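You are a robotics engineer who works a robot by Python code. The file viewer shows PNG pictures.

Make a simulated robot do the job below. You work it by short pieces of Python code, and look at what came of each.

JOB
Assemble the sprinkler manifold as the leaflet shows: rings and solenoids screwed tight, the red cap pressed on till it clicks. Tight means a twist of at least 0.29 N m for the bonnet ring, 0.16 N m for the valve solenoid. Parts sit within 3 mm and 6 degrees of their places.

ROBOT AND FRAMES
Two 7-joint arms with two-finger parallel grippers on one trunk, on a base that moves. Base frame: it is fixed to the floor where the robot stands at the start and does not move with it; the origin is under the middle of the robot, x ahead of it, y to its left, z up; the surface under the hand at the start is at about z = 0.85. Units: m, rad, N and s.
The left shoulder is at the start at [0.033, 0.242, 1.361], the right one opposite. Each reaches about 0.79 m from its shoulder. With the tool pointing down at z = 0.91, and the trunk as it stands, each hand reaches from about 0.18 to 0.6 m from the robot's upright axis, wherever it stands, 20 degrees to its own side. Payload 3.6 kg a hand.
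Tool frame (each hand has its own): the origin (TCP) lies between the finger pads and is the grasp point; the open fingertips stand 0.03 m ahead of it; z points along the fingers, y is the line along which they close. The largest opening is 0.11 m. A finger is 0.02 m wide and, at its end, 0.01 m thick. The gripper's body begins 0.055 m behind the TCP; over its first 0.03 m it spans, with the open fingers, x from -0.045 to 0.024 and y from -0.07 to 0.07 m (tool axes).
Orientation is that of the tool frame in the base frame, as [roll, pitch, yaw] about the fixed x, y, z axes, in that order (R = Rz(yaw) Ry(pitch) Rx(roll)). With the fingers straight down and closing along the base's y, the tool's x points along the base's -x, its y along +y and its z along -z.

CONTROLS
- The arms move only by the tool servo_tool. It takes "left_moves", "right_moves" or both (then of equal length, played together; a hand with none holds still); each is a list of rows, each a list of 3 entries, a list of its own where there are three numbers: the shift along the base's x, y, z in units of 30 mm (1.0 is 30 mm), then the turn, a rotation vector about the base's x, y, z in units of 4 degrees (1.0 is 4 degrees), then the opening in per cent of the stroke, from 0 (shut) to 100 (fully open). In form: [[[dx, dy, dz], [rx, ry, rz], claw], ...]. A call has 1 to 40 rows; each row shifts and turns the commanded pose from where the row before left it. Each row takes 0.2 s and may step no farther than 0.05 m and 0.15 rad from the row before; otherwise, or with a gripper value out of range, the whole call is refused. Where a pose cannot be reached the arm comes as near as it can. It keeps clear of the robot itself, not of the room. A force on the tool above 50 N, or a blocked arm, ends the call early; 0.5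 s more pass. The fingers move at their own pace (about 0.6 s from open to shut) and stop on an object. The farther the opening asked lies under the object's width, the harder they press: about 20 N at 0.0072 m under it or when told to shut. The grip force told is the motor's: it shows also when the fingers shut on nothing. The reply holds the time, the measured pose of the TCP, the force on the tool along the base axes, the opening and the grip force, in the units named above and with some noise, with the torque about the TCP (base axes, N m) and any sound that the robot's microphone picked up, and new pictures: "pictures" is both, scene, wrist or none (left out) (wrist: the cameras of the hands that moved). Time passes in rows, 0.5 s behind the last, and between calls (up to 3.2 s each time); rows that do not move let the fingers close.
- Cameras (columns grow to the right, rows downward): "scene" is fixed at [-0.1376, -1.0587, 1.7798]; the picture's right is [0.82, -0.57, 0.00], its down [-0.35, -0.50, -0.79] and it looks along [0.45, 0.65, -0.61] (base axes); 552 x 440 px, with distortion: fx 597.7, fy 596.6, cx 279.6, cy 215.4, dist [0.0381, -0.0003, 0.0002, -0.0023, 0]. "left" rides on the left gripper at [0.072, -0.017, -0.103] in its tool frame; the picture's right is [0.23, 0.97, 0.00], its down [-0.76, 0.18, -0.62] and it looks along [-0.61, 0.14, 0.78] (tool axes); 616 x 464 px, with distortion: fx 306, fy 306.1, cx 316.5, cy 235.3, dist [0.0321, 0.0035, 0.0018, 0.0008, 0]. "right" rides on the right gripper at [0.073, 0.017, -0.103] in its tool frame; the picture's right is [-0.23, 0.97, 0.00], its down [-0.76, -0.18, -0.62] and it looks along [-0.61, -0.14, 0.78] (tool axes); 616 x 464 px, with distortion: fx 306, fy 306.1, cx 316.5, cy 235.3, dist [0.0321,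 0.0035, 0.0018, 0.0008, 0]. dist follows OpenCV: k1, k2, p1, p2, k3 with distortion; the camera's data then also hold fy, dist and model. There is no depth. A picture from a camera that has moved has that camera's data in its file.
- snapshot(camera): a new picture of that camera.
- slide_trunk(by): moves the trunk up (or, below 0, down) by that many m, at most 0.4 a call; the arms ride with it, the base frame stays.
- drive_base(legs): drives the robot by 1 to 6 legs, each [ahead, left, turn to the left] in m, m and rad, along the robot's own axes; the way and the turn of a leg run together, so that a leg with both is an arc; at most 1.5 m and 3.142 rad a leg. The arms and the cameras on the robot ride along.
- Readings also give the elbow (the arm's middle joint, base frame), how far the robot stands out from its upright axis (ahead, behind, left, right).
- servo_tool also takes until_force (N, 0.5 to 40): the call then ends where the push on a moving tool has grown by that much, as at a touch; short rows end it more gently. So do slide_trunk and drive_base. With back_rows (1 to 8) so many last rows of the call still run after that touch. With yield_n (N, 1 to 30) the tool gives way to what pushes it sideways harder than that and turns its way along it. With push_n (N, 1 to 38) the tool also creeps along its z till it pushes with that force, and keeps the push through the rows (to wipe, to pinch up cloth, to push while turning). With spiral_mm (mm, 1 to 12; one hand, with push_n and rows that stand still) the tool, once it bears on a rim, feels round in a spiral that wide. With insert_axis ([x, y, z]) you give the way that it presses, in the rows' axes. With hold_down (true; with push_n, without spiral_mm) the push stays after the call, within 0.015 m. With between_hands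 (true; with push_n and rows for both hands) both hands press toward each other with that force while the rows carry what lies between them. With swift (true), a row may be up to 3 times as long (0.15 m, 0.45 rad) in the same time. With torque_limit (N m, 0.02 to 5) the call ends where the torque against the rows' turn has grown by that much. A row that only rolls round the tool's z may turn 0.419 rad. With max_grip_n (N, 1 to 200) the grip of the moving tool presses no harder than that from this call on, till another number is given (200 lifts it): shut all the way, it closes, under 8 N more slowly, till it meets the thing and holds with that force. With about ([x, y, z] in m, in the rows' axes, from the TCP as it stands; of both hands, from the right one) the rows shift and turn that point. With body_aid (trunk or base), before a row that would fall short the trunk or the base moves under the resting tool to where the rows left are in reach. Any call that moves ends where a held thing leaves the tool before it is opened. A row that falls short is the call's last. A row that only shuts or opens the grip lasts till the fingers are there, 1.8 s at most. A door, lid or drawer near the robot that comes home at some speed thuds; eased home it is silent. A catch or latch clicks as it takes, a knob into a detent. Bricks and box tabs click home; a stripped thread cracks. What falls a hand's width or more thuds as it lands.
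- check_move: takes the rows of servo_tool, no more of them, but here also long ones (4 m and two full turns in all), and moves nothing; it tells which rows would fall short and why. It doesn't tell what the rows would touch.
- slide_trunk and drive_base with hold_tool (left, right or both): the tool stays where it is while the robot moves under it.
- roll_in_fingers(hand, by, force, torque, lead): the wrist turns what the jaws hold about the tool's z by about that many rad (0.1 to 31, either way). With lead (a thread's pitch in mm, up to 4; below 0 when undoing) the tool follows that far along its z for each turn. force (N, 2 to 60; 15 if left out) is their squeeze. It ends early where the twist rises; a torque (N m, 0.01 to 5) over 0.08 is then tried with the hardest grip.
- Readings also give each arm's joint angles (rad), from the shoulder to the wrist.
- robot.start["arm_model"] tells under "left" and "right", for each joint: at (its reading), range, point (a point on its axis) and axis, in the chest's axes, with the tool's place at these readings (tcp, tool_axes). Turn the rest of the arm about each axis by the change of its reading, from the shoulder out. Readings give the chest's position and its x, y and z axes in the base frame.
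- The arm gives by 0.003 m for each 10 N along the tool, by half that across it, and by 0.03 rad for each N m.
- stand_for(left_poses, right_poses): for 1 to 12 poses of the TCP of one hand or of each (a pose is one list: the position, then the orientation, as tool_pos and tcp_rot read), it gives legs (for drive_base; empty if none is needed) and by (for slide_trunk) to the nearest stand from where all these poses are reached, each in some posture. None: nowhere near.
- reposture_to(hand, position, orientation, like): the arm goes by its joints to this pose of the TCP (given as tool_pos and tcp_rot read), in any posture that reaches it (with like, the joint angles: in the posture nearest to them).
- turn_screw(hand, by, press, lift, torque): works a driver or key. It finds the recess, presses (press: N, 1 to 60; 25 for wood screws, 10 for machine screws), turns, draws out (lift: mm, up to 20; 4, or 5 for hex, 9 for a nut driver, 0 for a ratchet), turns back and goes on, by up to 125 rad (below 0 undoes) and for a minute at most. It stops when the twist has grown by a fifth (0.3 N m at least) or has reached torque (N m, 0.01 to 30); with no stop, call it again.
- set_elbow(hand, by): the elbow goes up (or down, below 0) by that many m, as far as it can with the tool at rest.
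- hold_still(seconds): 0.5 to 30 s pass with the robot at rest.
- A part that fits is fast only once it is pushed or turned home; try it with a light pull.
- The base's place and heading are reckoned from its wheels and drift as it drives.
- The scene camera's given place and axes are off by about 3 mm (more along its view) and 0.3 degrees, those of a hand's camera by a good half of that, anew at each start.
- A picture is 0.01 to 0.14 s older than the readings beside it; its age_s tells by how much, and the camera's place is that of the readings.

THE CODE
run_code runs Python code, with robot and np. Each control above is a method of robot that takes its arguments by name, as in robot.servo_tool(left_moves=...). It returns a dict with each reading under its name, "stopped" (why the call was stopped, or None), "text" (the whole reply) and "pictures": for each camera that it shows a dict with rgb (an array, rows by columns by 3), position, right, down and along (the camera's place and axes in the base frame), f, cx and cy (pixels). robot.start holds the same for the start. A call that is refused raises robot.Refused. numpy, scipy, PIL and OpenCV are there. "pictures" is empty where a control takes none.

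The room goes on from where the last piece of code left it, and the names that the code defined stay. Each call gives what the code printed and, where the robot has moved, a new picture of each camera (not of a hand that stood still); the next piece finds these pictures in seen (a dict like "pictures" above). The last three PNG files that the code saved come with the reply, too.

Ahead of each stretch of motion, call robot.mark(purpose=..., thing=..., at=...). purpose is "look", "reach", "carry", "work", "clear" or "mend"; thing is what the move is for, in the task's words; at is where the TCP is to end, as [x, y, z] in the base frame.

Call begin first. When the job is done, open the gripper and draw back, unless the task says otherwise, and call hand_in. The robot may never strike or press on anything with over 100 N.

Request:
begin()

```text
The code runs in /workdir/runs/start0.
clock: 0.0
left_tool_pos: [0.4756, 0.007, 1.1833]
left_tcp_rot: [-3.141, 0.0, -3.141]
left_force: [0.0, -0.3, 0.4]
left_moment: [0.07, 0.02, -0.01]
left_grip_width: 0.1099
left_gripper_force: 0.1
left_joint angles: [1.763, 0.157, -1.756, 1.377, -1.922, 1.738, -2.48]
left_elbow: [0.3429, 0.2608, 1.4063]
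right_tool_pos: [0.3079, -0.3605, 1.2391]
right_tcp_rot: [3.139, 0.002, -3.137]
right_force: [-0.6, -0.5, -0.3]
right_moment: [0.0, 0.0, -0.01]
right_grip_width: 0.1101
right_gripper_force: 0.0
right_joint angles: [-0.044, 2.25, -0.016, 2.267, 2.423, -1.269, 0.942]
right_elbow: [0.0778, -0.4845, 1.5535]
trunk travel left (down, up): [-0.475, 0.288]
robot x, y, heading: [-0.0017, -0.0018, 0.001]
stands out: [0.533, 0.27, 0.329, 0.564]
chest position: [0.0128, -0.0002, 1.361]
chest axes: [[0.9993, 0.0, -0.0368], [0.0, 1.0, 0.0002], [0.0368, -0.0002, 0.9993]]
at 0 s; pictures: scene, right, left
```

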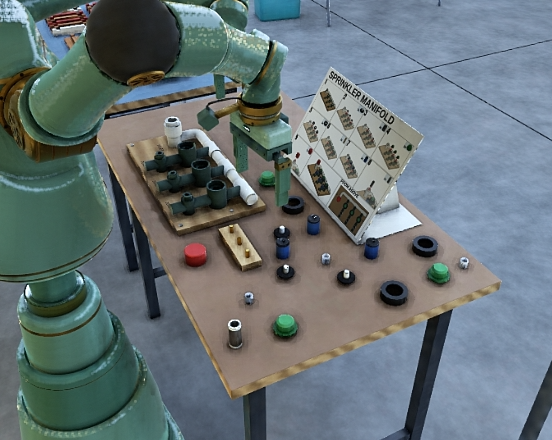

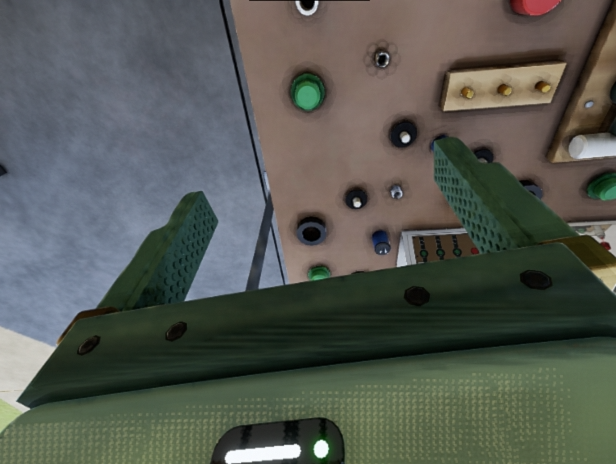

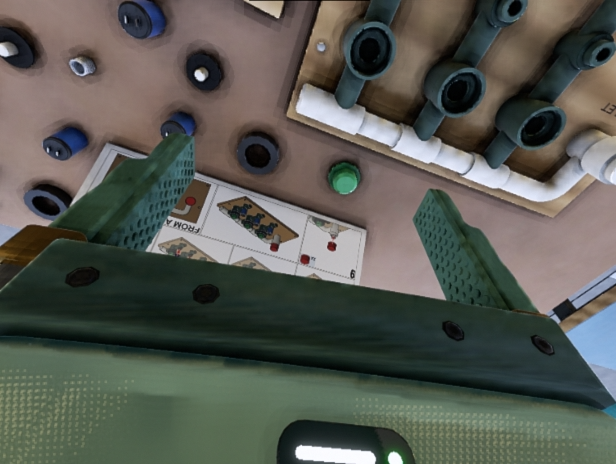

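```python
from PIL import Image
import cv2, os
print(os.getcwd())
print(robot.start.keys())
for k,v in robot.start['pictures'].items():
    print(k,{a:b for a,b in v.items() if a!='rgb'})
print(robot.start['arm_model'])
def save(a,name,box=None,s=3):
    im=Image.fromarray(np.asarray(a).astype(np.uint8))
    if box: im=im.crop(box)
    im=im.resize((int(im.width*s),int(im.height*s)),Image.BICUBIC)
    im.save(name)
P=robot.start['pictures']
save(P['scene']['rgb'],'a.png',(270,50,450,260),6)
save(P['scene']['rgb'],'b.png',(110,100,490,370),3.5)
```

```text
/workdir/runs/start0
dict_keys(['stopped', 'text', 'clock', 'left_tool_pos', 'left_tcp_rot', 'left_force', 'left_moment', 'left_grip_width', 'left_gripper_force', 'left_joint angles', 'left_elbow', 'right_tool_pos', 'right_tcp_rot', 'right_force', 'right_moment', 'right_grip_width', 'right_gripper_force', 'right_joint angles', 'right_elbow', 'trunk travel left (down, up)', 'robot x, y, heading', 'stands out', 'chest position', 'chest axes', 'pictures', 'arm_model'])
scene {'position': array([-0.1376, -1.0587,  1.7798]), 'right': array([ 0.8231, -0.5678,  0.    ]), 'down': array([-0.3451, -0.5002, -0.7942]), 'along': array([ 0.451 ,  0.6537, -0.6077]), 'f': 597.7, 'cx': 279.6, 'cy': 215.4, 'fy': 596.6, 'dist': array([ 0.0381, -0.0003,  0.0002, -0.0023,  0.    ]), 'model': 'radial', 'age_s': 0.083}
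right {'position': array([ 0.2361, -0.3437,  1.3424]), 'right': array([0.2246, 0.9744, 0.0016]), 'down': array([ 0.7616, -0.1766,  0.6236]), 'along': array([ 0.6079, -0.1389, -0.7817]), 'f': 306.0, 'cx': 316.5, 'cy': 235.3, 'fy': 306.1, 'dist': array([0.0321, 0.0035, 0.0018, 0.0008, 0.    ]), 'model': 'radial', 'age_s': 0.029}
left {'position': array([ 0.4036, -0.01  ,  1.2872]), 'right': array([-2.272e-01,  9.739e-01,  1.000e-04]), 'down': array([0.7612, 0.1774, 0.6238]), 'along': array([ 0.6075,  0.1418, -0.7816]), 'f': 306.0, 'cx': 316.5, 'cy': 235.3, 'fy': 306.1, 'dist': array([0.0321, 0.0035, 0.0018, 0.0008, 0.    ]), 'model': 'radial', 'age_s': 0.024}
{'left': {'at': [1.76313, 0.15691, -1.7551, 1.37776, -1.92231, 1.7387, -2.48099], 'range': [[-1.15192, 2.96706], [-0.40143, 2.56563], [-2.56563, 2.56563], [0.03491, 2.51327], [-2.86234, 2.86234], [-2.86234, 2.86234], [-3.00197, 3.00197]], 'point': [[0.0195, 0.1739, 0.0002], [0.0195, 0.2419, 0.0002], [0.1102, 0.2566, 0.0179], [0.3273, 0.2624, 0.0548], [0.388, 0.1872, 0.0508], [0.4601, 0.0065, 0.0291], [0.4622, 0.0065, -0.0259]], 'axis': [[0.0, -1.0, 0.0002], [-0.1915, 0.0002, 0.9815], [-0.9694, -0.1563, -0.1891], [0.1601, 0.1808, -0.9704], [-0.3684, 0.923, 0.1112], [0.5125, 0.6839, 0.5193], [-0.0369, 0.0002, 0.9993]], 'slides': [False, False, False, False, False, False, False], 'tcp': [0.4672, 0.0064, -0.1608], 'tool_axes': [[-0.9993, -0.0002, -0.0369], [-0.0002, 1.0, -0.0002], [0.0369, -0.0002, -0.9993]]}, 'right': {'at': [-0.04381, 2.24921, -0.01518, 2.26788, 2.42182, -1.26973, 0.94283], 'range': [[-1.15192, 2.96706], [-0.40143, 2.56563], [-2.56563, 2.56563], [0.03491, 2.51327], [-2.86234, 2.86234], [-2.86234, 2.86234], [-3.00197, 3.00197]], 'point': [[0.0195, -0.1735, 0.0003], [0.0195, -0.2415, 0.0003], [0.022, -0.3143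, 0.059], [0.0571, -0.4846, 0.1943], [0.1453, -0.4568, 0.1663], [0.2918, -0.3604, 0.0792], [0.2938, -0.3604, 0.0242]], 'axis': [[0.0, -1.0, 0.0002], [-0.9991, 0.0, 0.0433], [0.0272, -0.7785, 0.6271], [0.049, 0.6276, 0.777], [0.748, 0.4924, -0.4449], [0.72, -0.5066, -0.4743], [0.0369, 0.0007, -0.9993]], 'slides': [False, False, False, False, False, False, False], 'tcp': [0.2988, -0.3603, -0.1107], 'tool_axes': [[-0.9993, -0.0026, -0.0369], [-0.0027, 1.0, 0.0006], [0.0369, 0.0007, -0.9993]]}}
at 0 s; pictures: a.png, b.png
```

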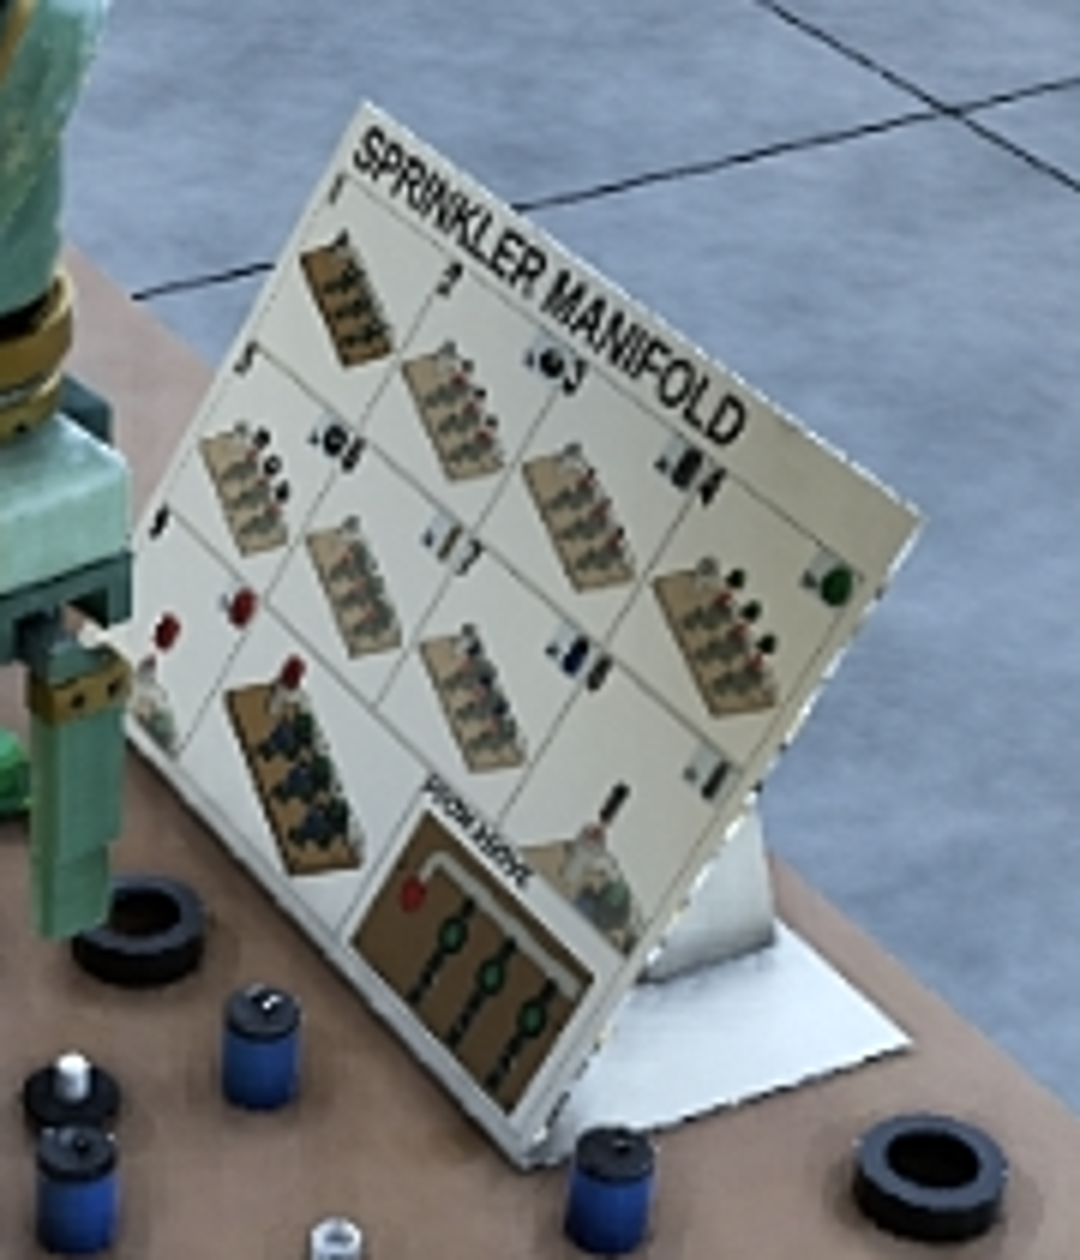

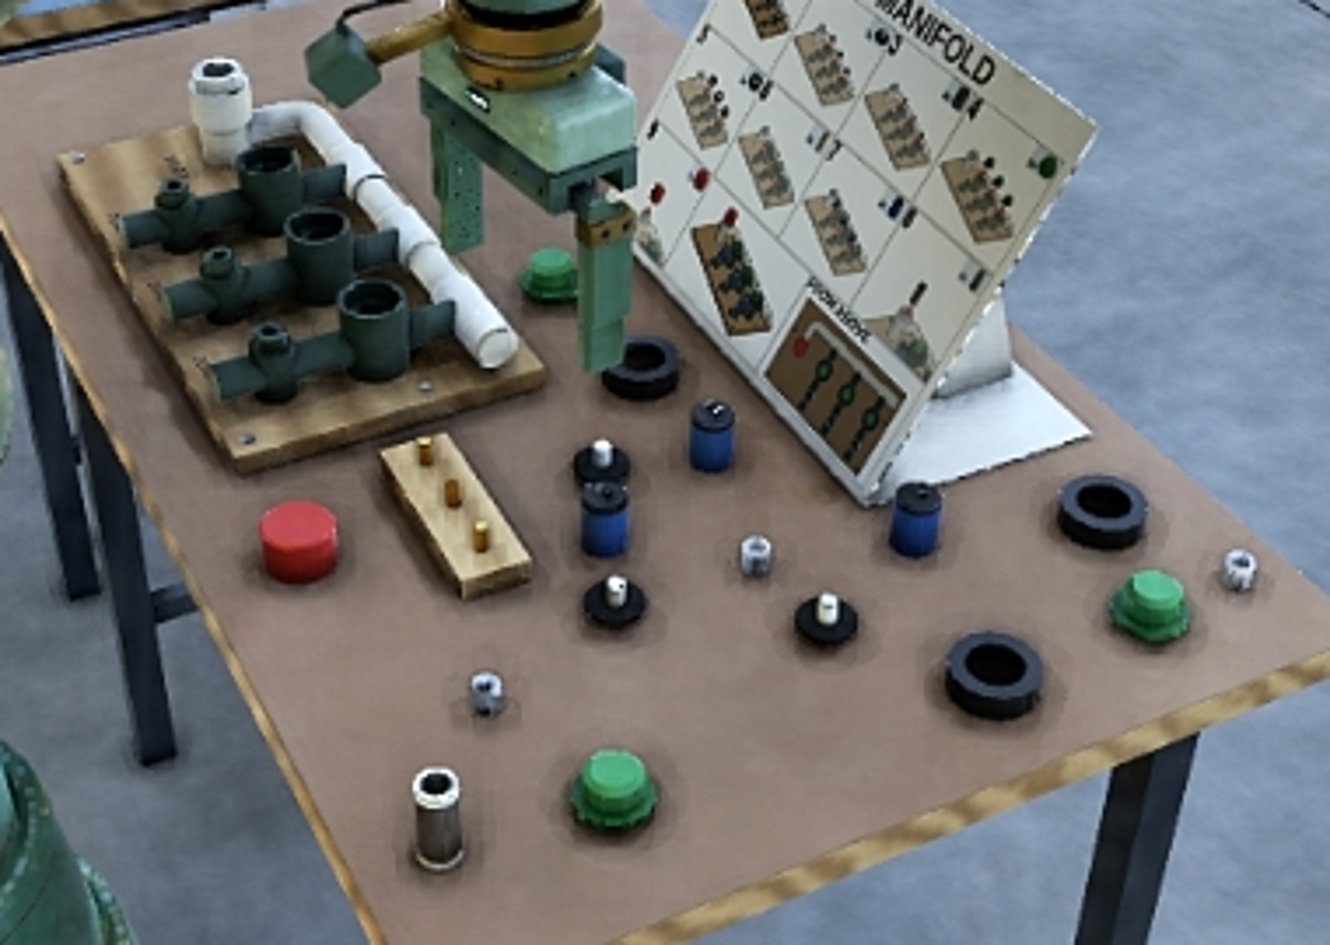

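```python
from scipy.spatial.transform import Rotation as Rot
def snap(cam,n=1):
    ims=[]
    for i in range(n):
        r=robot.snapshot(camera=cam)
        p=r['pictures'][cam]
        ims.append(p['rgb'].astype(np.float32))
    p=dict(p); p['rgb']=np.clip(np.mean(ims,0)+.5,0,255).astype(np.uint8); p['all']=ims
    return p
S0=snap('scene',8); L0=snap('left',6); R0=snap('right',6)
print(robot.snapshot(camera='scene')['text'])
save(L0['rgb'],'a.png',(0,0,616,300),2.6)
save(R0['rgb'],'b.png',(250,0,616,300),4)
save(S0['rgb'],'c.png',(270,50,450,260),6)
```

```text
taken
at 0 s; pictures: a.png, b.png, c.png
```

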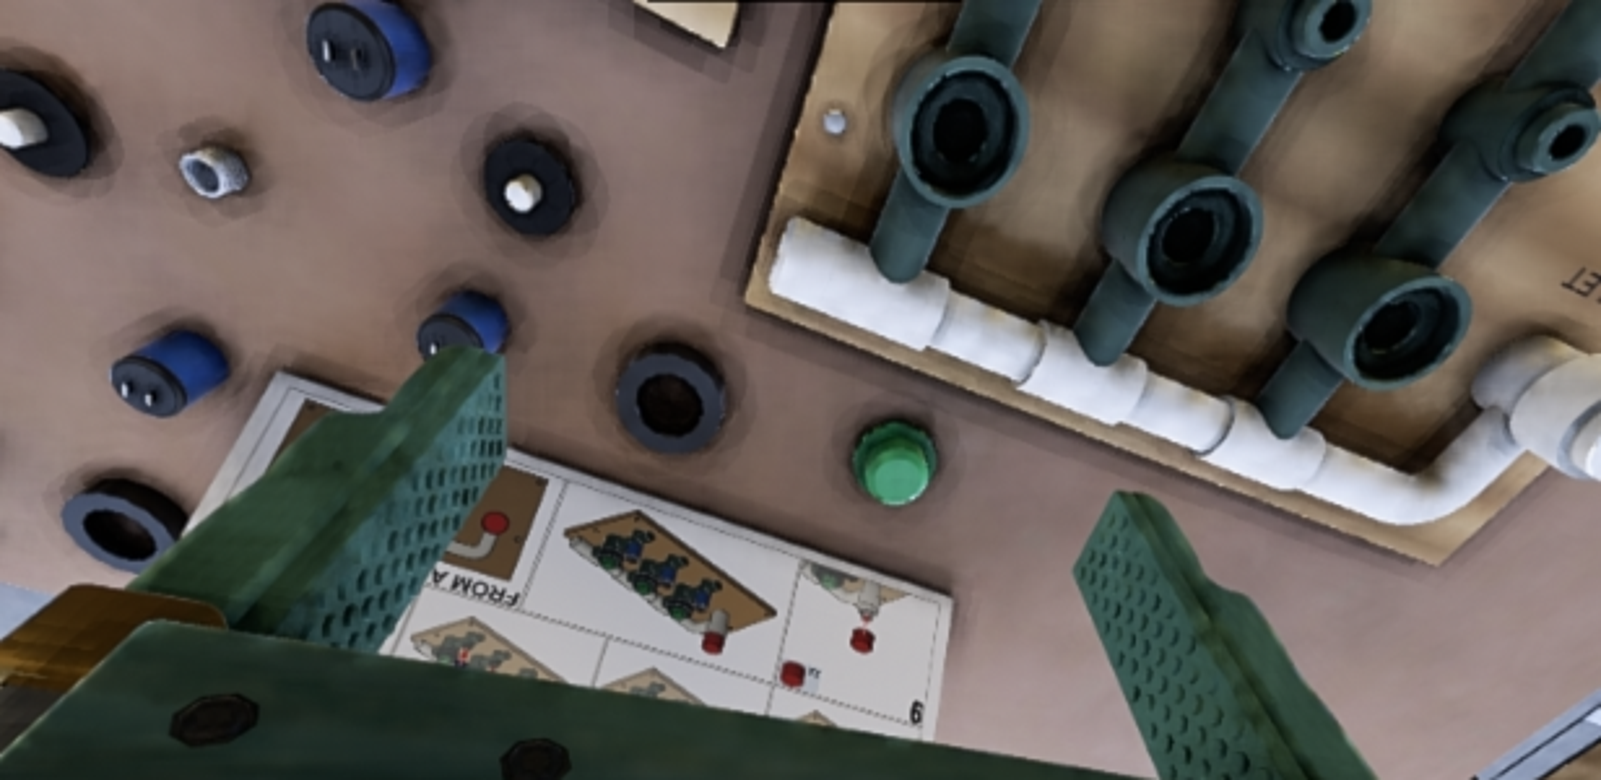

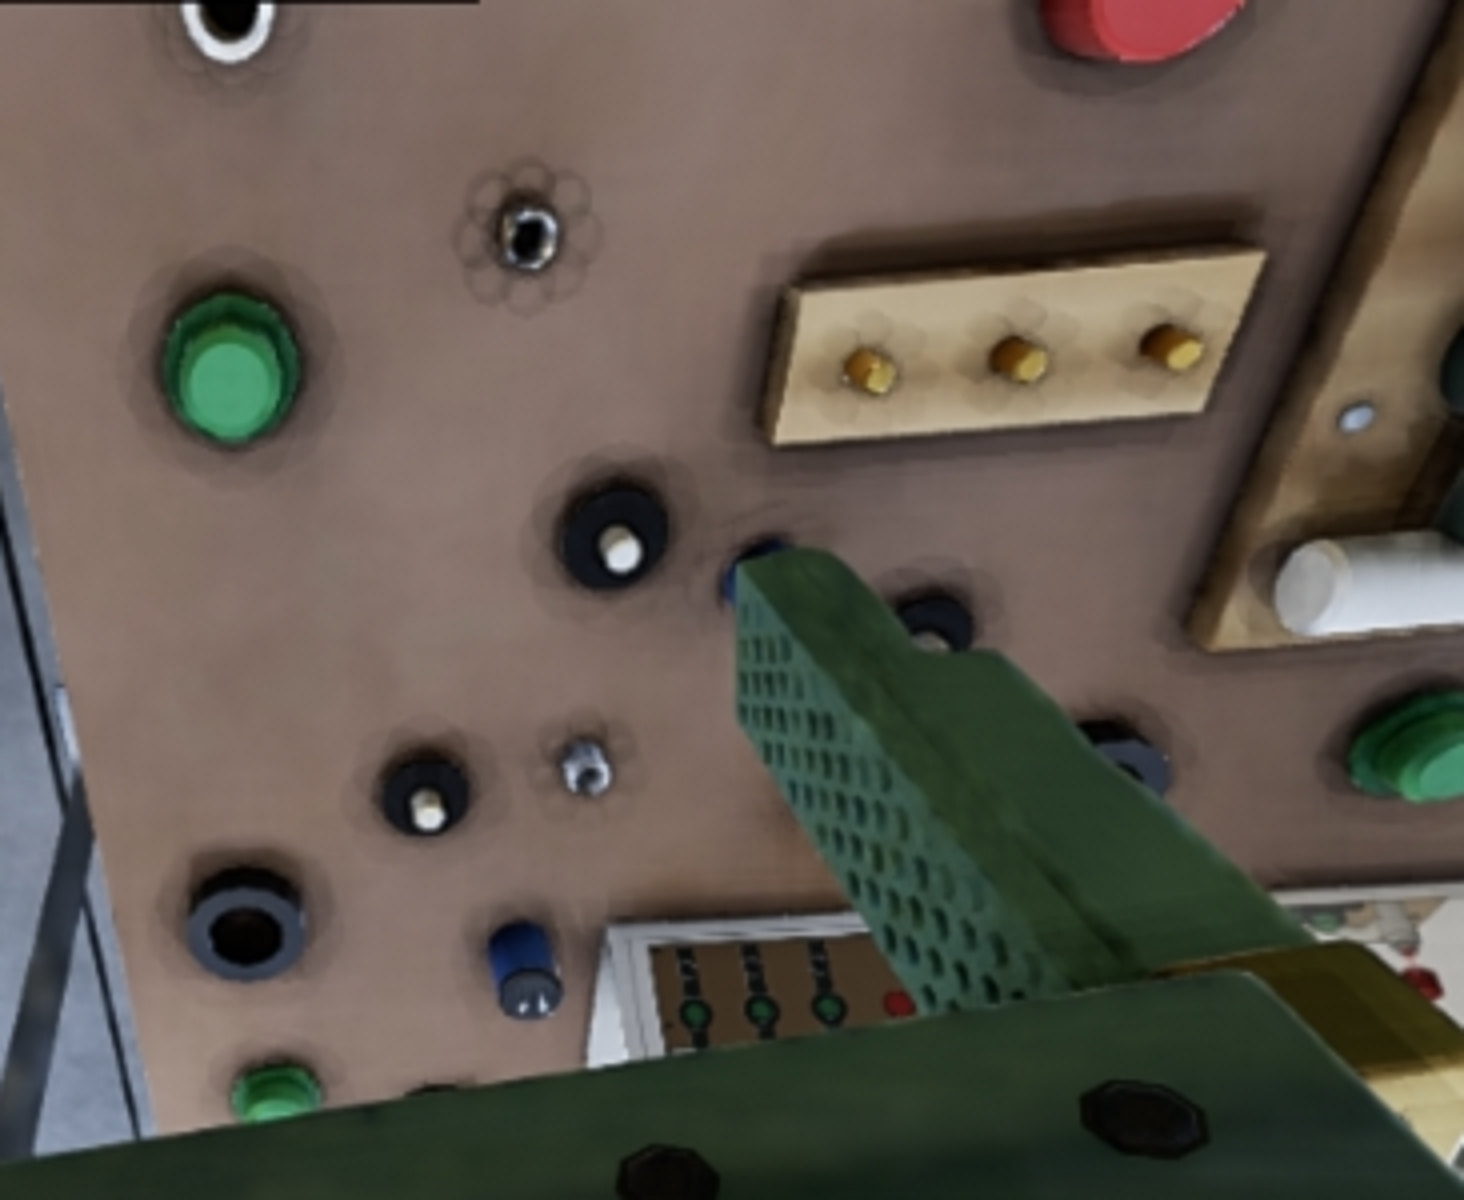

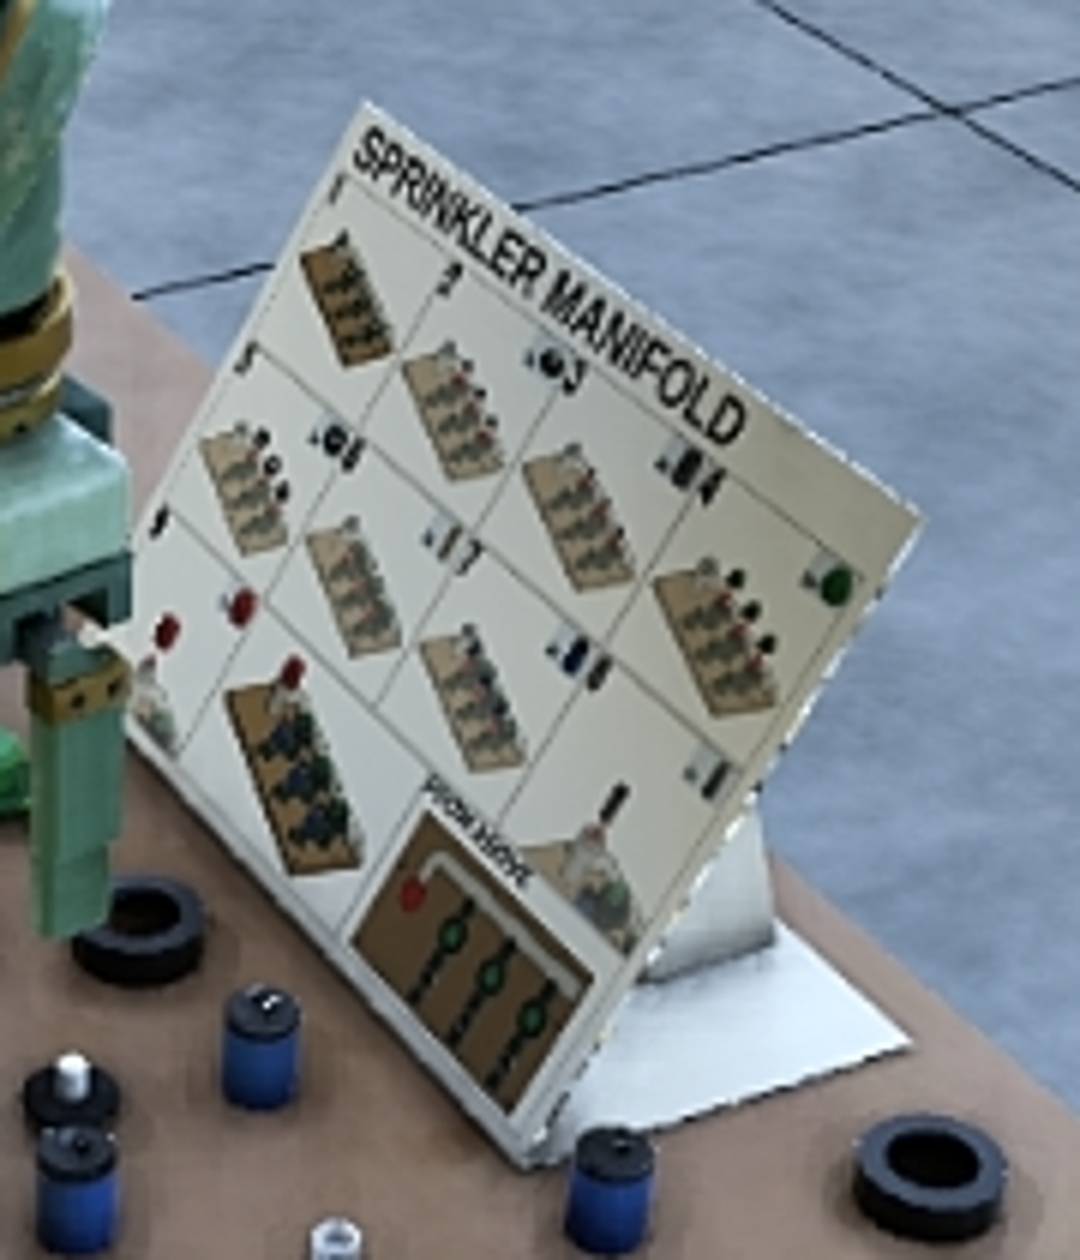

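```python
def K(p): return np.array([[p['f'],0,p['cx']],[0,p['fy'],p['cy']],[0,0,1.]])
def RC(p): return np.stack([p['right'],p['down'],p['along']],1)
def ray(p,uv):
    q=cv2.undistortPoints(np.array([[uv]],float),K(p),np.array(p['dist'],float))[0,0]
    d=RC(p)@np.array([q[0],q[1],1.]); return d/np.linalg.norm(d)
def onz(p,uv,z):
    d=ray(p,uv); o=np.array(p['position']); return o+d*(z-o[2])/d[2]
def proj(p,X):
    X=np.atleast_2d(np.array(X,float)); c=(X-p['position'])@RC(p)
    return cv2.projectPoints(c,np.zeros(3),np.zeros(3),K(p),np.array(p['dist'],float))[0][:,0]
def tri(obs):
    A=np.zeros((3,3));b=np.zeros(3)
    for p,uv in obs:
        d=ray(p,uv);M=np.eye(3)-np.outer(d,d);A+=M;b+=M@p['position']
    X=np.linalg.solve(A,b)
    return X,[np.round(proj(p,X)[0]-uv,1) for p,uv in obs]
def px(x,y,box,s): return ((x+.5)/s-.5+box[0],(y+.5)/s-.5+box[1])
np.set_printoptions(precision=4,suppress=True,linewidth=150)
sb=lambda x,y:px(x,y,(110,100),3.5)
lb=lambda x,y:px(x,y,(0,0),2.6)
rb=lambda x,y:px(x,y,(250,0),4)
T={
'dia1':[(S0,sb(603,447)),(L0,lb(520,193))],
'dia2':[(S0,sb(617,583)),(R0,rb(622,552))],
'dia3':[(S0,sb(827,600)),(R0,rb(427,817)),(L0,lb(5,127))],
'spr1':[(S0,sb(756,543)),(R0,rb(590,777)),(L0,lb(203,175))],
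'spr2':[(S0,sb(486,680)),(R0,rb(528,238))],
'bon1':[(S0,sb(551,261)),(L0,lb(897,475))],
'bon2':[(S0,sb(614,769)),(R0,rb(232,385))],
'ring1':[(S0,sb(641,354)),(L0,lb(670,402))],
'ring2':[(S0,sb(994,661)),(R0,rb(246,932))],
'ring3':[(S0,sb(1103,498)),(L0,lb(122,530))],
'sol1':[(S0,sb(605,493)),(L0,lb(350,50))],
'sol3':[(S0,sb(918,495)),(L0,lb(146,385)),(R0,rb(530,995))],
'pl1':[(S0,sb(425,441)),(R0,rb(1185,352))],
'pl2':[(S0,sb(452,483)),(R0,rb(1028,366))],
'pl3':[(S0,sb(481,526)),(R0,rb(877,378))],
'v1':[(S0,sb(372,297)),(L0,lb(963,131))],
'v2':[(S0,sb(317,226)),(L0,lb(1199,240))],
'v3':[(S0,sb(268,160)),(L0,lb(1408,332))],
'p2':[(S0,sb(219,256)),(L0,lb(1338,17))],
'p3':[(S0,sb(173,186)),(L0,lb(1570,142))],
'screw':[(S0,sb(426,387)),(L0,lb(834,122)),(R0,rb(1356,417))],
'leafcorner':[(S0,sb(866,503)),(L0,lb(281,372)),(R0,rb(607,926))],
}
for k,o in T.items(): print(k,*tri(o))
for k,uv,z in [('cap',sb(298,524),.88),('filter',sb(436,783),.905),('spr3',sb(1240,558),.87),('bon3',sb(1155,588),.875),('inlet',sb(218,68),.94),('p1',sb(270,333),.91),('sol2',sb(713,412),.89),
  ('tc1',(232,391),.85),('tc2',(501,280),.85),('tc3',(97,140),.85)]:
    print(k,onz(S0,uv,z))
```

```text
dia1 [ 0.5126 -0.1281  0.8751] [array([ 0.5, -0.2]), array([ 0.4, -0.9])]
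dia2 [ 0.4395 -0.2494  0.8766] [array([ 0.6, -0.3]), array([ 0.1, -0.9])]
dia3 [ 0.5403 -0.3392  0.8782] [array([ 1.1, -0.6]), array([ 0.4, -1.3]), array([-0.6, -0.6])]
spr1 [ 0.5401 -0.2667  0.8737] [array([ 1. , -0.5]), array([ 0.3, -0.8]), array([-0.1, -1. ])]
spr2 [ 0.3253 -0.2744  0.8746] [array([ 0.8, -0.2]), array([ 0.4, -1.6])]
bon1 [0.6104 0.0825 0.8789] [array([ 0.7, -0.3]), array([ 0.6, -1.2])]
bon2 [ 0.3457 -0.381   0.879 ] [array([ 0.9, -0.3]), array([ 0.1, -1.5])]
ring1 [ 0.6001 -0.0505  0.8723] [array([ 0.3, -0.1]), array([ 0.2, -0.5])]
ring2 [ 0.5911 -0.4356  0.8732] [array([ 0.3, -0.3]), array([-0.1, -0.4])]
ring3 [ 0.7599 -0.3615  0.8717] [array([-0.,  0.]), array([-0. ,  0.1])]
sol1 [ 0.4724 -0.1875  0.8931] [array([ 0.3, -0.1]), array([ 0.2, -0.6])]
sol3 [ 0.6433 -0.3061  0.8933] [array([ 0.8, -0.6]), array([-0.4, -0.3]), array([ 0.2, -1. ])]
pl1 [ 0.4097 -0.0634  0.8845] [array([ 1. , -0.2]), array([ 1.1, -1.9])]
pl2 [ 0.4011 -0.1137  0.8855] [array([ 1.1, -0.3]), array([ 1. , -2.1])]
pl3 [ 0.3925 -0.1635  0.8869] [array([ 1. , -0.3]), array([ 0.7, -2. ])]
v1 [0.4373 0.0541 0.9272] [array([ 0.6, -0. ]), array([ 1. , -1.2])]
v2 [0.4532 0.1652 0.9233] [array([0.6, 0. ]), array([ 1.4, -1.1])]
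v3 [0.4694 0.2775 0.9205] [array([0.4, 0.1]), array([ 1. , -0.5])]
p2 [0.3761 0.1769 0.9181] [array([0.5, 0.2]), array([ 1.6, -1.1])]
p3 [0.3927 0.2908 0.9158] [array([0.4, 0.2]), array([ 1.5, -0.6])]
screw [0.4528 0.007  0.8702] [array([ 1.2, -0.5]), array([ 0.7, -0.7]), array([ 0.3, -1.8])]
leafcorner [ 0.64   -0.2615  0.8567] [array([ 0.7, -0.5]), array([-0.1, -0.4]), array([ 0.2, -0.7])]
cap [ 0.2963 -0.086   0.88  ]
filter [ 0.2425 -0.3525  0.905 ]
spr3 [ 0.7907 -0.4541  0.87  ]
bon3 [ 0.7189 -0.4465  0.875 ]
inlet [0.4904 0.4047 0.94  ]
p1 [0.365  0.0789 0.91  ]
sol2 [ 0.5861 -0.1548  0.89  ]
tc1 [ 0.1774 -0.4481  0.85  ]
tc2 [ 0.825  -0.5356  0.85  ]
tc3 [0.31   0.5689 0.85  ]
at 0 s; pictures: none, as the robot has not moved
```

```python
src=np.float32([px(365,100,(270,50),6),px(925,515,(270,50),6),px(530,1168,(270,50),6),px(75,670,(270,50),6)])
H=cv2.getPerspectiveTransform(src,np.float32([[0,0],[1400,0],[1400,1050],[0,1050]]))
Image.fromarray(cv2.warpPerspective(S0['rgb'],H,(1400,1050),flags=cv2.INTER_LANCZOS4)).save('a.png')
D=[np.pi,0,np.pi]
def pose(x,y,z,yaw=0): return [x,y,z,np.pi,0,np.pi+yaw]
tests={
 'valves R':dict(right_poses=[pose(.437,.054,.95),pose(.469,.277,.95,.5),pose(.469,.277,1.02,.5)]),
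 'far R':dict(right_poses=[pose(.79,-.454,.885)]),
 'far+v1 R':dict(right_poses=[pose(.79,-.454,.885),pose(.437,.054,.95,.5)]),
 'far+v3 R':dict(right_poses=[pose(.79,-.454,.885),pose(.469,.277,.95,.7)]),
 'dia3+v3 R':dict(right_poses=[pose(.54,-.339,.885),pose(.469,.277,.95,.7)]),
 'dia3+v3 L':dict(left_poses=[pose(.54,-.339,.885,-.7),pose(.469,.277,.95,0)]),
}
for k,v in tests.items():
    try:
        r=robot.stand_for(**v); print(k,r if 'text' not in r else r['text'])
    except Exception as e: print(k,e)
```

```text
valves R legs: [[0.15, 0.15, 0.0]]
by: -0.1
far R legs: [[1.05, 0.0, 0.0]]
by: 0.0
far+v1 R legs: [[0.15, -0.075, 0.0], [0.0, 0.0, 0.524]]
by: -0.1
far+v3 R legs: [[0.075, -0.15, 0.0], [0.0, 0.0, 1.047]]
by: -0.2
dia3+v3 R legs: [[0.15, 0.15, 0.0]]
by: -0.1
dia3+v3 L legs: [[0.075, -0.15, 0.0], [0.0, 0.0, -0.524]]
by: -0.2
at 0 s; pictures: scene, a.png
```

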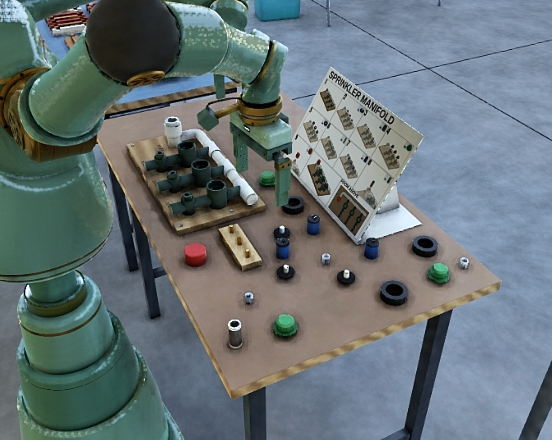

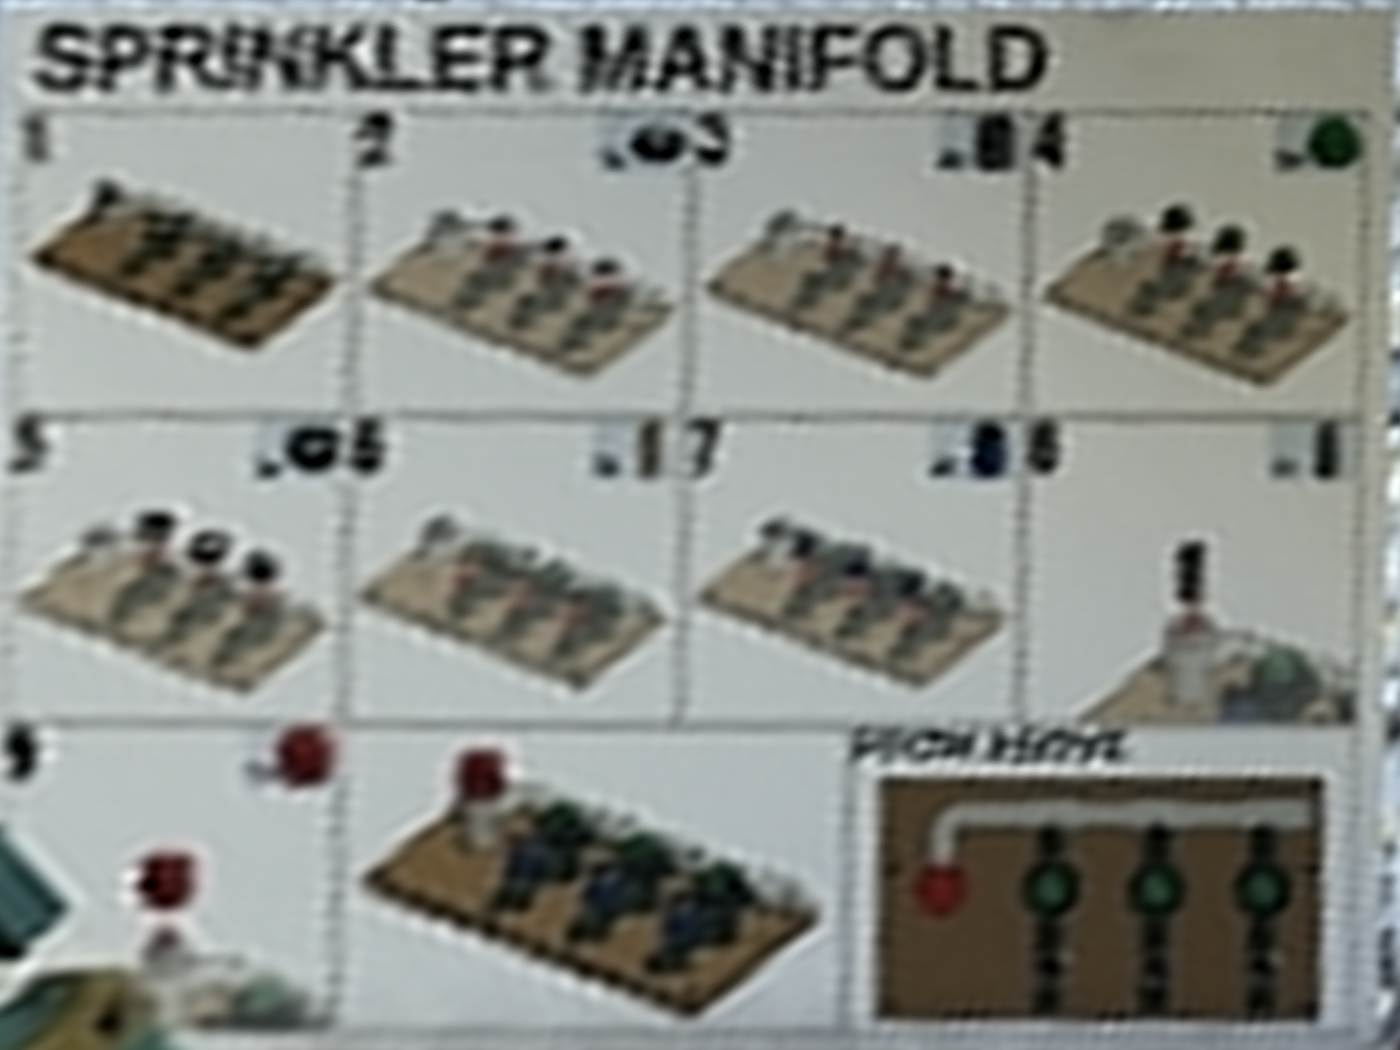

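```python
from PIL import ImageDraw
def overlay(p,curves,name,box=None,s=3,pts=()):
    im=Image.fromarray(p['rgb']); box=box or (0,0,im.width,im.height)
    im=im.crop(box); im=im.resize((int(im.width*s),int(im.height*s)),Image.BICUBIC); d=ImageDraw.Draw(im)
    f=lambda uv:[((u-box[0]+.5)*s-.5,(v-box[1]+.5)*s-.5) for u,v in uv]
    for c in curves:
        col='yellow'
        if isinstance(c,tuple): c,col=c
        d.line(f(proj(p,c)),fill=col,width=1)
    for q in pts:
        (u,v),=f(proj(p,q)); d.line([u-4,v,u+4,v],fill='red'); d.line([u,v-4,u,v+4],fill='red')
    if name: im.save(name)
    return im
def circ(c,r,n=48):
    t=np.linspace(0,2*np.pi,n+1); return np.array(c)+np.stack([r*np.cos(t),r*np.sin(t),0*t],1)
overlay(S0,[circ([0,0,z],r) for z,r in [(.3,.2),(.5,.15),(.7,.1),(.85,.07),(1.0,.15),(1.2,.15)]]+[np.array([[0,0,0],[0,0,1.5]])],'a.png',s=2.5,pts=[[.033,-.242,1.361]])
for uv in [(254,398),(440,315),(150,300)]: print(onz(S0,uv,.8),onz(S0,uv,0))
print(onz(S0,(154,316),0),onz(S0,(133,268),0))
```

```text
[ 0.2208 -0.453   0.8   ] [0.5134 0.0415 0.    ]
[ 0.6755 -0.5048  0.8   ] [ 1.3394 -0.0525  0.    ]
[ 0.168  -0.0983  0.8   ] [0.4175 0.6858 0.    ]
[0.3928 0.5947 0.    ] [0.4396 0.9076 0.    ]
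at 0 s; pictures: a.png
```

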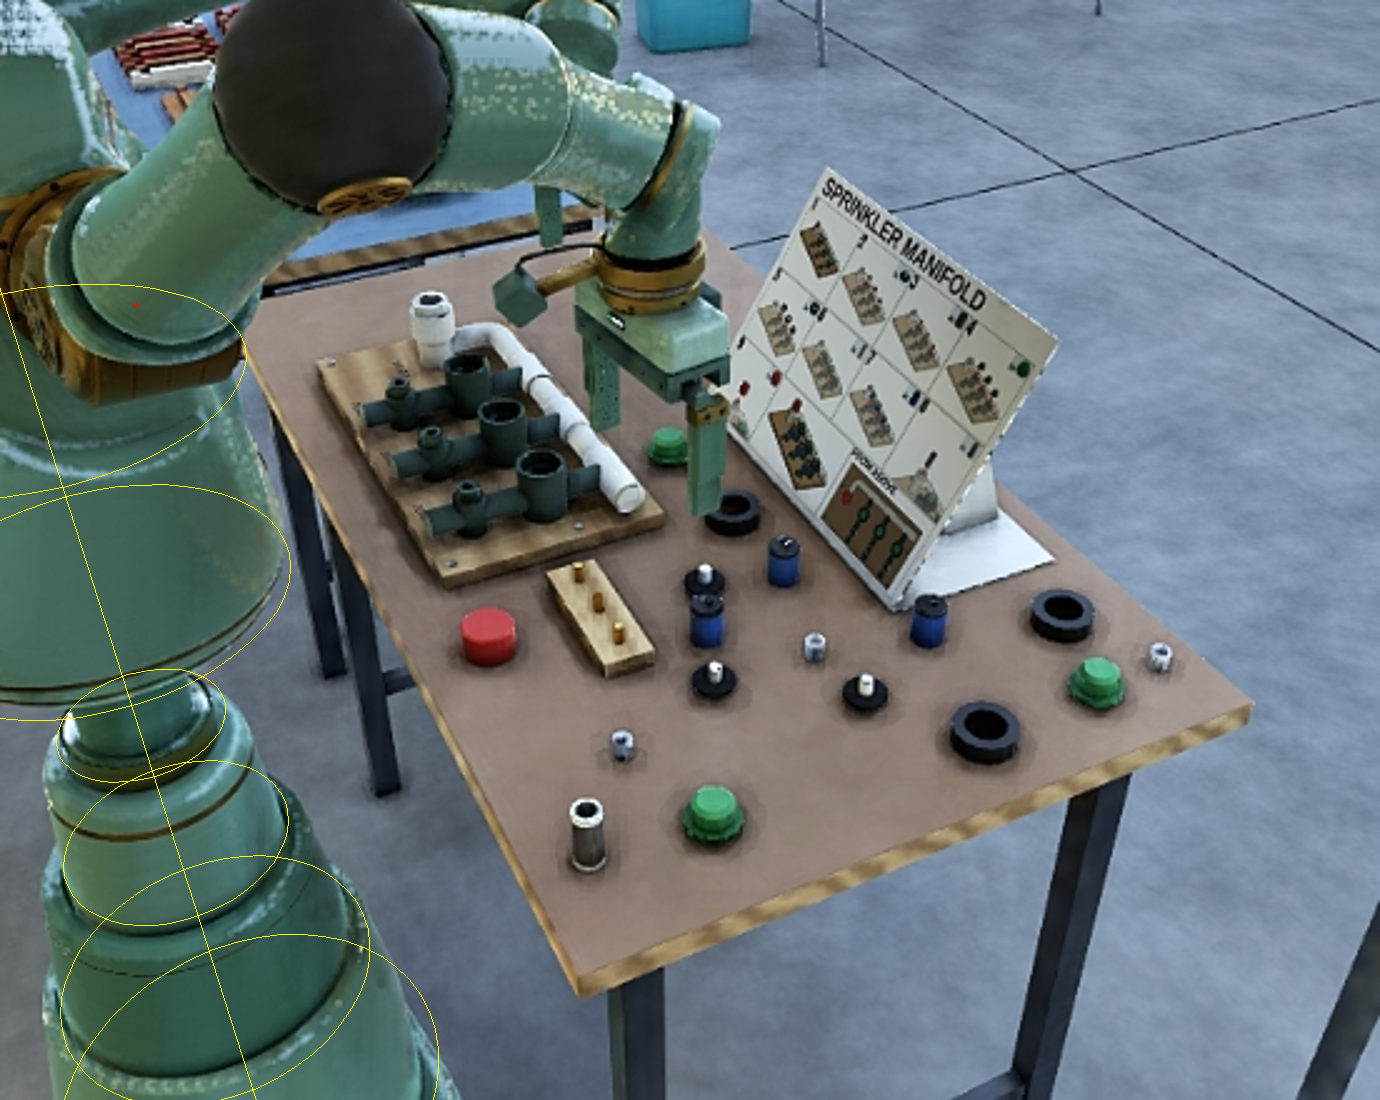

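```python
from scipy.optimize import least_squares
AM=robot.start['arm_model']
def fk(side,q):
    m=AM[side]; R=np.eye(3); t=np.zeros(3); pts=[]; axs=[]
    for i in range(7):
        p=np.array(m['point'][i]); a=np.array(m['axis'][i]); a=a/np.linalg.norm(a)
        pts.append(R@p+t); axs.append(R@a)
        Ri=Rot.from_rotvec(a*(q[i]-m['at'][i])).as_matrix()
        t=t+R@(p-Ri@p); R=R@Ri
    return R@np.array(m['tcp'])+t, R@np.array(m['tool_axes']).T, np.array(pts), np.array(axs)
st=robot.start
CA=np.array(st['chest axes']).T; CP=np.array(st['chest position'])
for s in ['left','right']:
    p,R,pts,ax=fk(s,st[s+'_joint angles']); print(CP+CA@p,st[s+'_tool_pos'],(CA@R).round(3), CP+CA@pts[3], CP+CA@pts[5])
for e in [0.035,.2,.3,.4,.5,.6,.8,1,1.5,2,2.3,2.513]:
    q=np.array(AM['right']['at']); q[3]=e; p,R,pts,ax=fk('right',q); print(e,np.linalg.norm(pts[5]-pts[1]).round(4),end='; ')
# leaflet corners
print()
print(tri([(S0,px(530,1168,(270,50),6)),(L0,lb(281,372))]))
print(onz(L0,lb(952,597),.857))
r=robot.check_move(right_moves=[[[0.2/.03,0.2/.03,-.3/.03],[0,0,0],50]]); print(r)
```

```text
[0.474  0.0065 1.1828] [0.4756, 0.007, 1.1833] [[-1.    -0.002  0.   ]
 [-0.002  1.     0.   ]
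 [-0.     0.    -1.   ]] [0.3419 0.2622 1.4037] [0.4739 0.0065 1.3729]
[ 0.3074 -0.3606  1.2393] [0.3079, -0.3605, 1.2391] [[-1.    -0.001 -0.   ]
 [-0.001  1.     0.001]
 [ 0.     0.001 -1.   ]] [ 0.0771 -0.4847  1.5531] [ 0.3075 -0.3608  1.4293]
0.035 0.6008; 0.2 0.6027; 0.3 0.6019; 0.4 0.5995; 0.5 0.5957; 0.6 0.5904; 0.8 0.5753; 1 0.5545; 1.5 0.479; 2 0.3737; 2.3 0.2991; 2.513 0.242; 
(array([ 0.641 , -0.2627,  0.8537]), [array([ 0.4, -0.3]), array([ 0.2, -0.7])])
[0.7049 0.15   0.857 ]
{'stopped': None, 'text': 'right hand would fall short: row 1 (row 1: joint 1, 2 at its end (1 is at the shoulder); short by 0.157 m and 0.0 rad; another posture of the arm reaches the last pose; with body_aid the robot looks for a place from which the rows are in reach)', 'right hand would fall short': 'row 1 (row 1: joint 1, 2 at its end (1 is at the shoulder); short by 0.157 m and 0.0 rad; another posture of the arm reaches the last pose; with body_aid the robot looks for a place from which the rows are in reach)', 'pictures': {}}
at 0 s; pictures: scene
```

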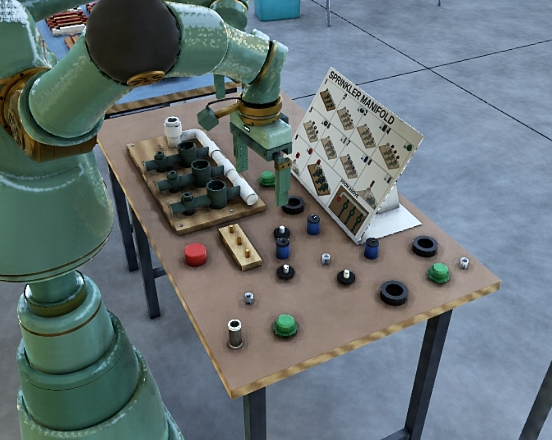

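```python
LIM=np.array(AM['right']['range'])
def Rdown(yaw): return Rot.from_euler('xyz',[np.pi,0,np.pi+yaw]).as_matrix()
def chest(stand):
    x,y,h,by=stand; Rz=Rot.from_euler('z',h).as_matrix()
    return np.array([x,y,by])+Rz@np.array([0.0145,0,1.361]), Rz@CA
def ik(side,stand,p,R,q0,w=0.01,ez=None):
    c,A=chest(stand); pl=A.T@(np.array(p)-c); Rl=A.T@R; q0=np.clip(q0,LIM[:,0]+1e-3,LIM[:,1]-1e-3)
    def f(q):
        a,B,pts,_=fk(side,q)
        r=[(a-pl)*10,Rot.from_matrix(B@Rl.T).as_rotvec()*2,w*(q-q0)]
        if ez is not None: r.append([((c+A@pts[3])[2]-ez)*.5])
        return np.concatenate(r)
    s=least_squares(f,q0,bounds=(LIM[:,0],LIM[:,1]))
    a,B,pts,_=fk(side,s.x)
    return s.x,np.linalg.norm(a-pl),np.linalg.norm(Rot.from_matrix(B@Rl.T).as_rotvec()),c+A@pts[3]
nrm=np.array([.9916,-.1297]); tan=np.array([.1297,.9916])
def uw(u,w): return nrm*(u+.2336)+tan*w
rng=np.random.default_rng(0)
xy=uw(-.18,-.10); stand=(xy[0],xy[1],np.radians(52),-.15); print(stand)
sols=[]
for i in range(25):
    q0=rng.uniform(LIM[:,0],LIM[:,1]); q,e,er,el=ik('right',stand,[.513,-.128,.895],Rdown(.6),q0,w=.001,ez=1.12)
    if e<1e-3 and er<.01: sols.append(np.r_[q,el].round(2))
print(np.unique(np.array(sols),axis=0))
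```

```text
(np.float64(0.04017976000000001), np.float64(-0.10611192000000001), np.float64(0.9075712110370514), -0.15)
[[-0.31  1.29  0.02  2.27 -2.55  1.8  -2.73  0.49 -0.41  1.12]
 [-0.31  1.29  0.02  2.27  1.71 -1.8   1.53  0.49 -0.41  1.12]
 [ 1.72 -0.4   2.17  2.27 -0.92 -1.28 -1.25  0.36  0.07  1.23]
 [ 1.72 -0.4   2.17  2.27  1.51  1.27  1.18  0.36  0.07  1.23]]
at 0 s; pictures: none, as the robot has not moved
```

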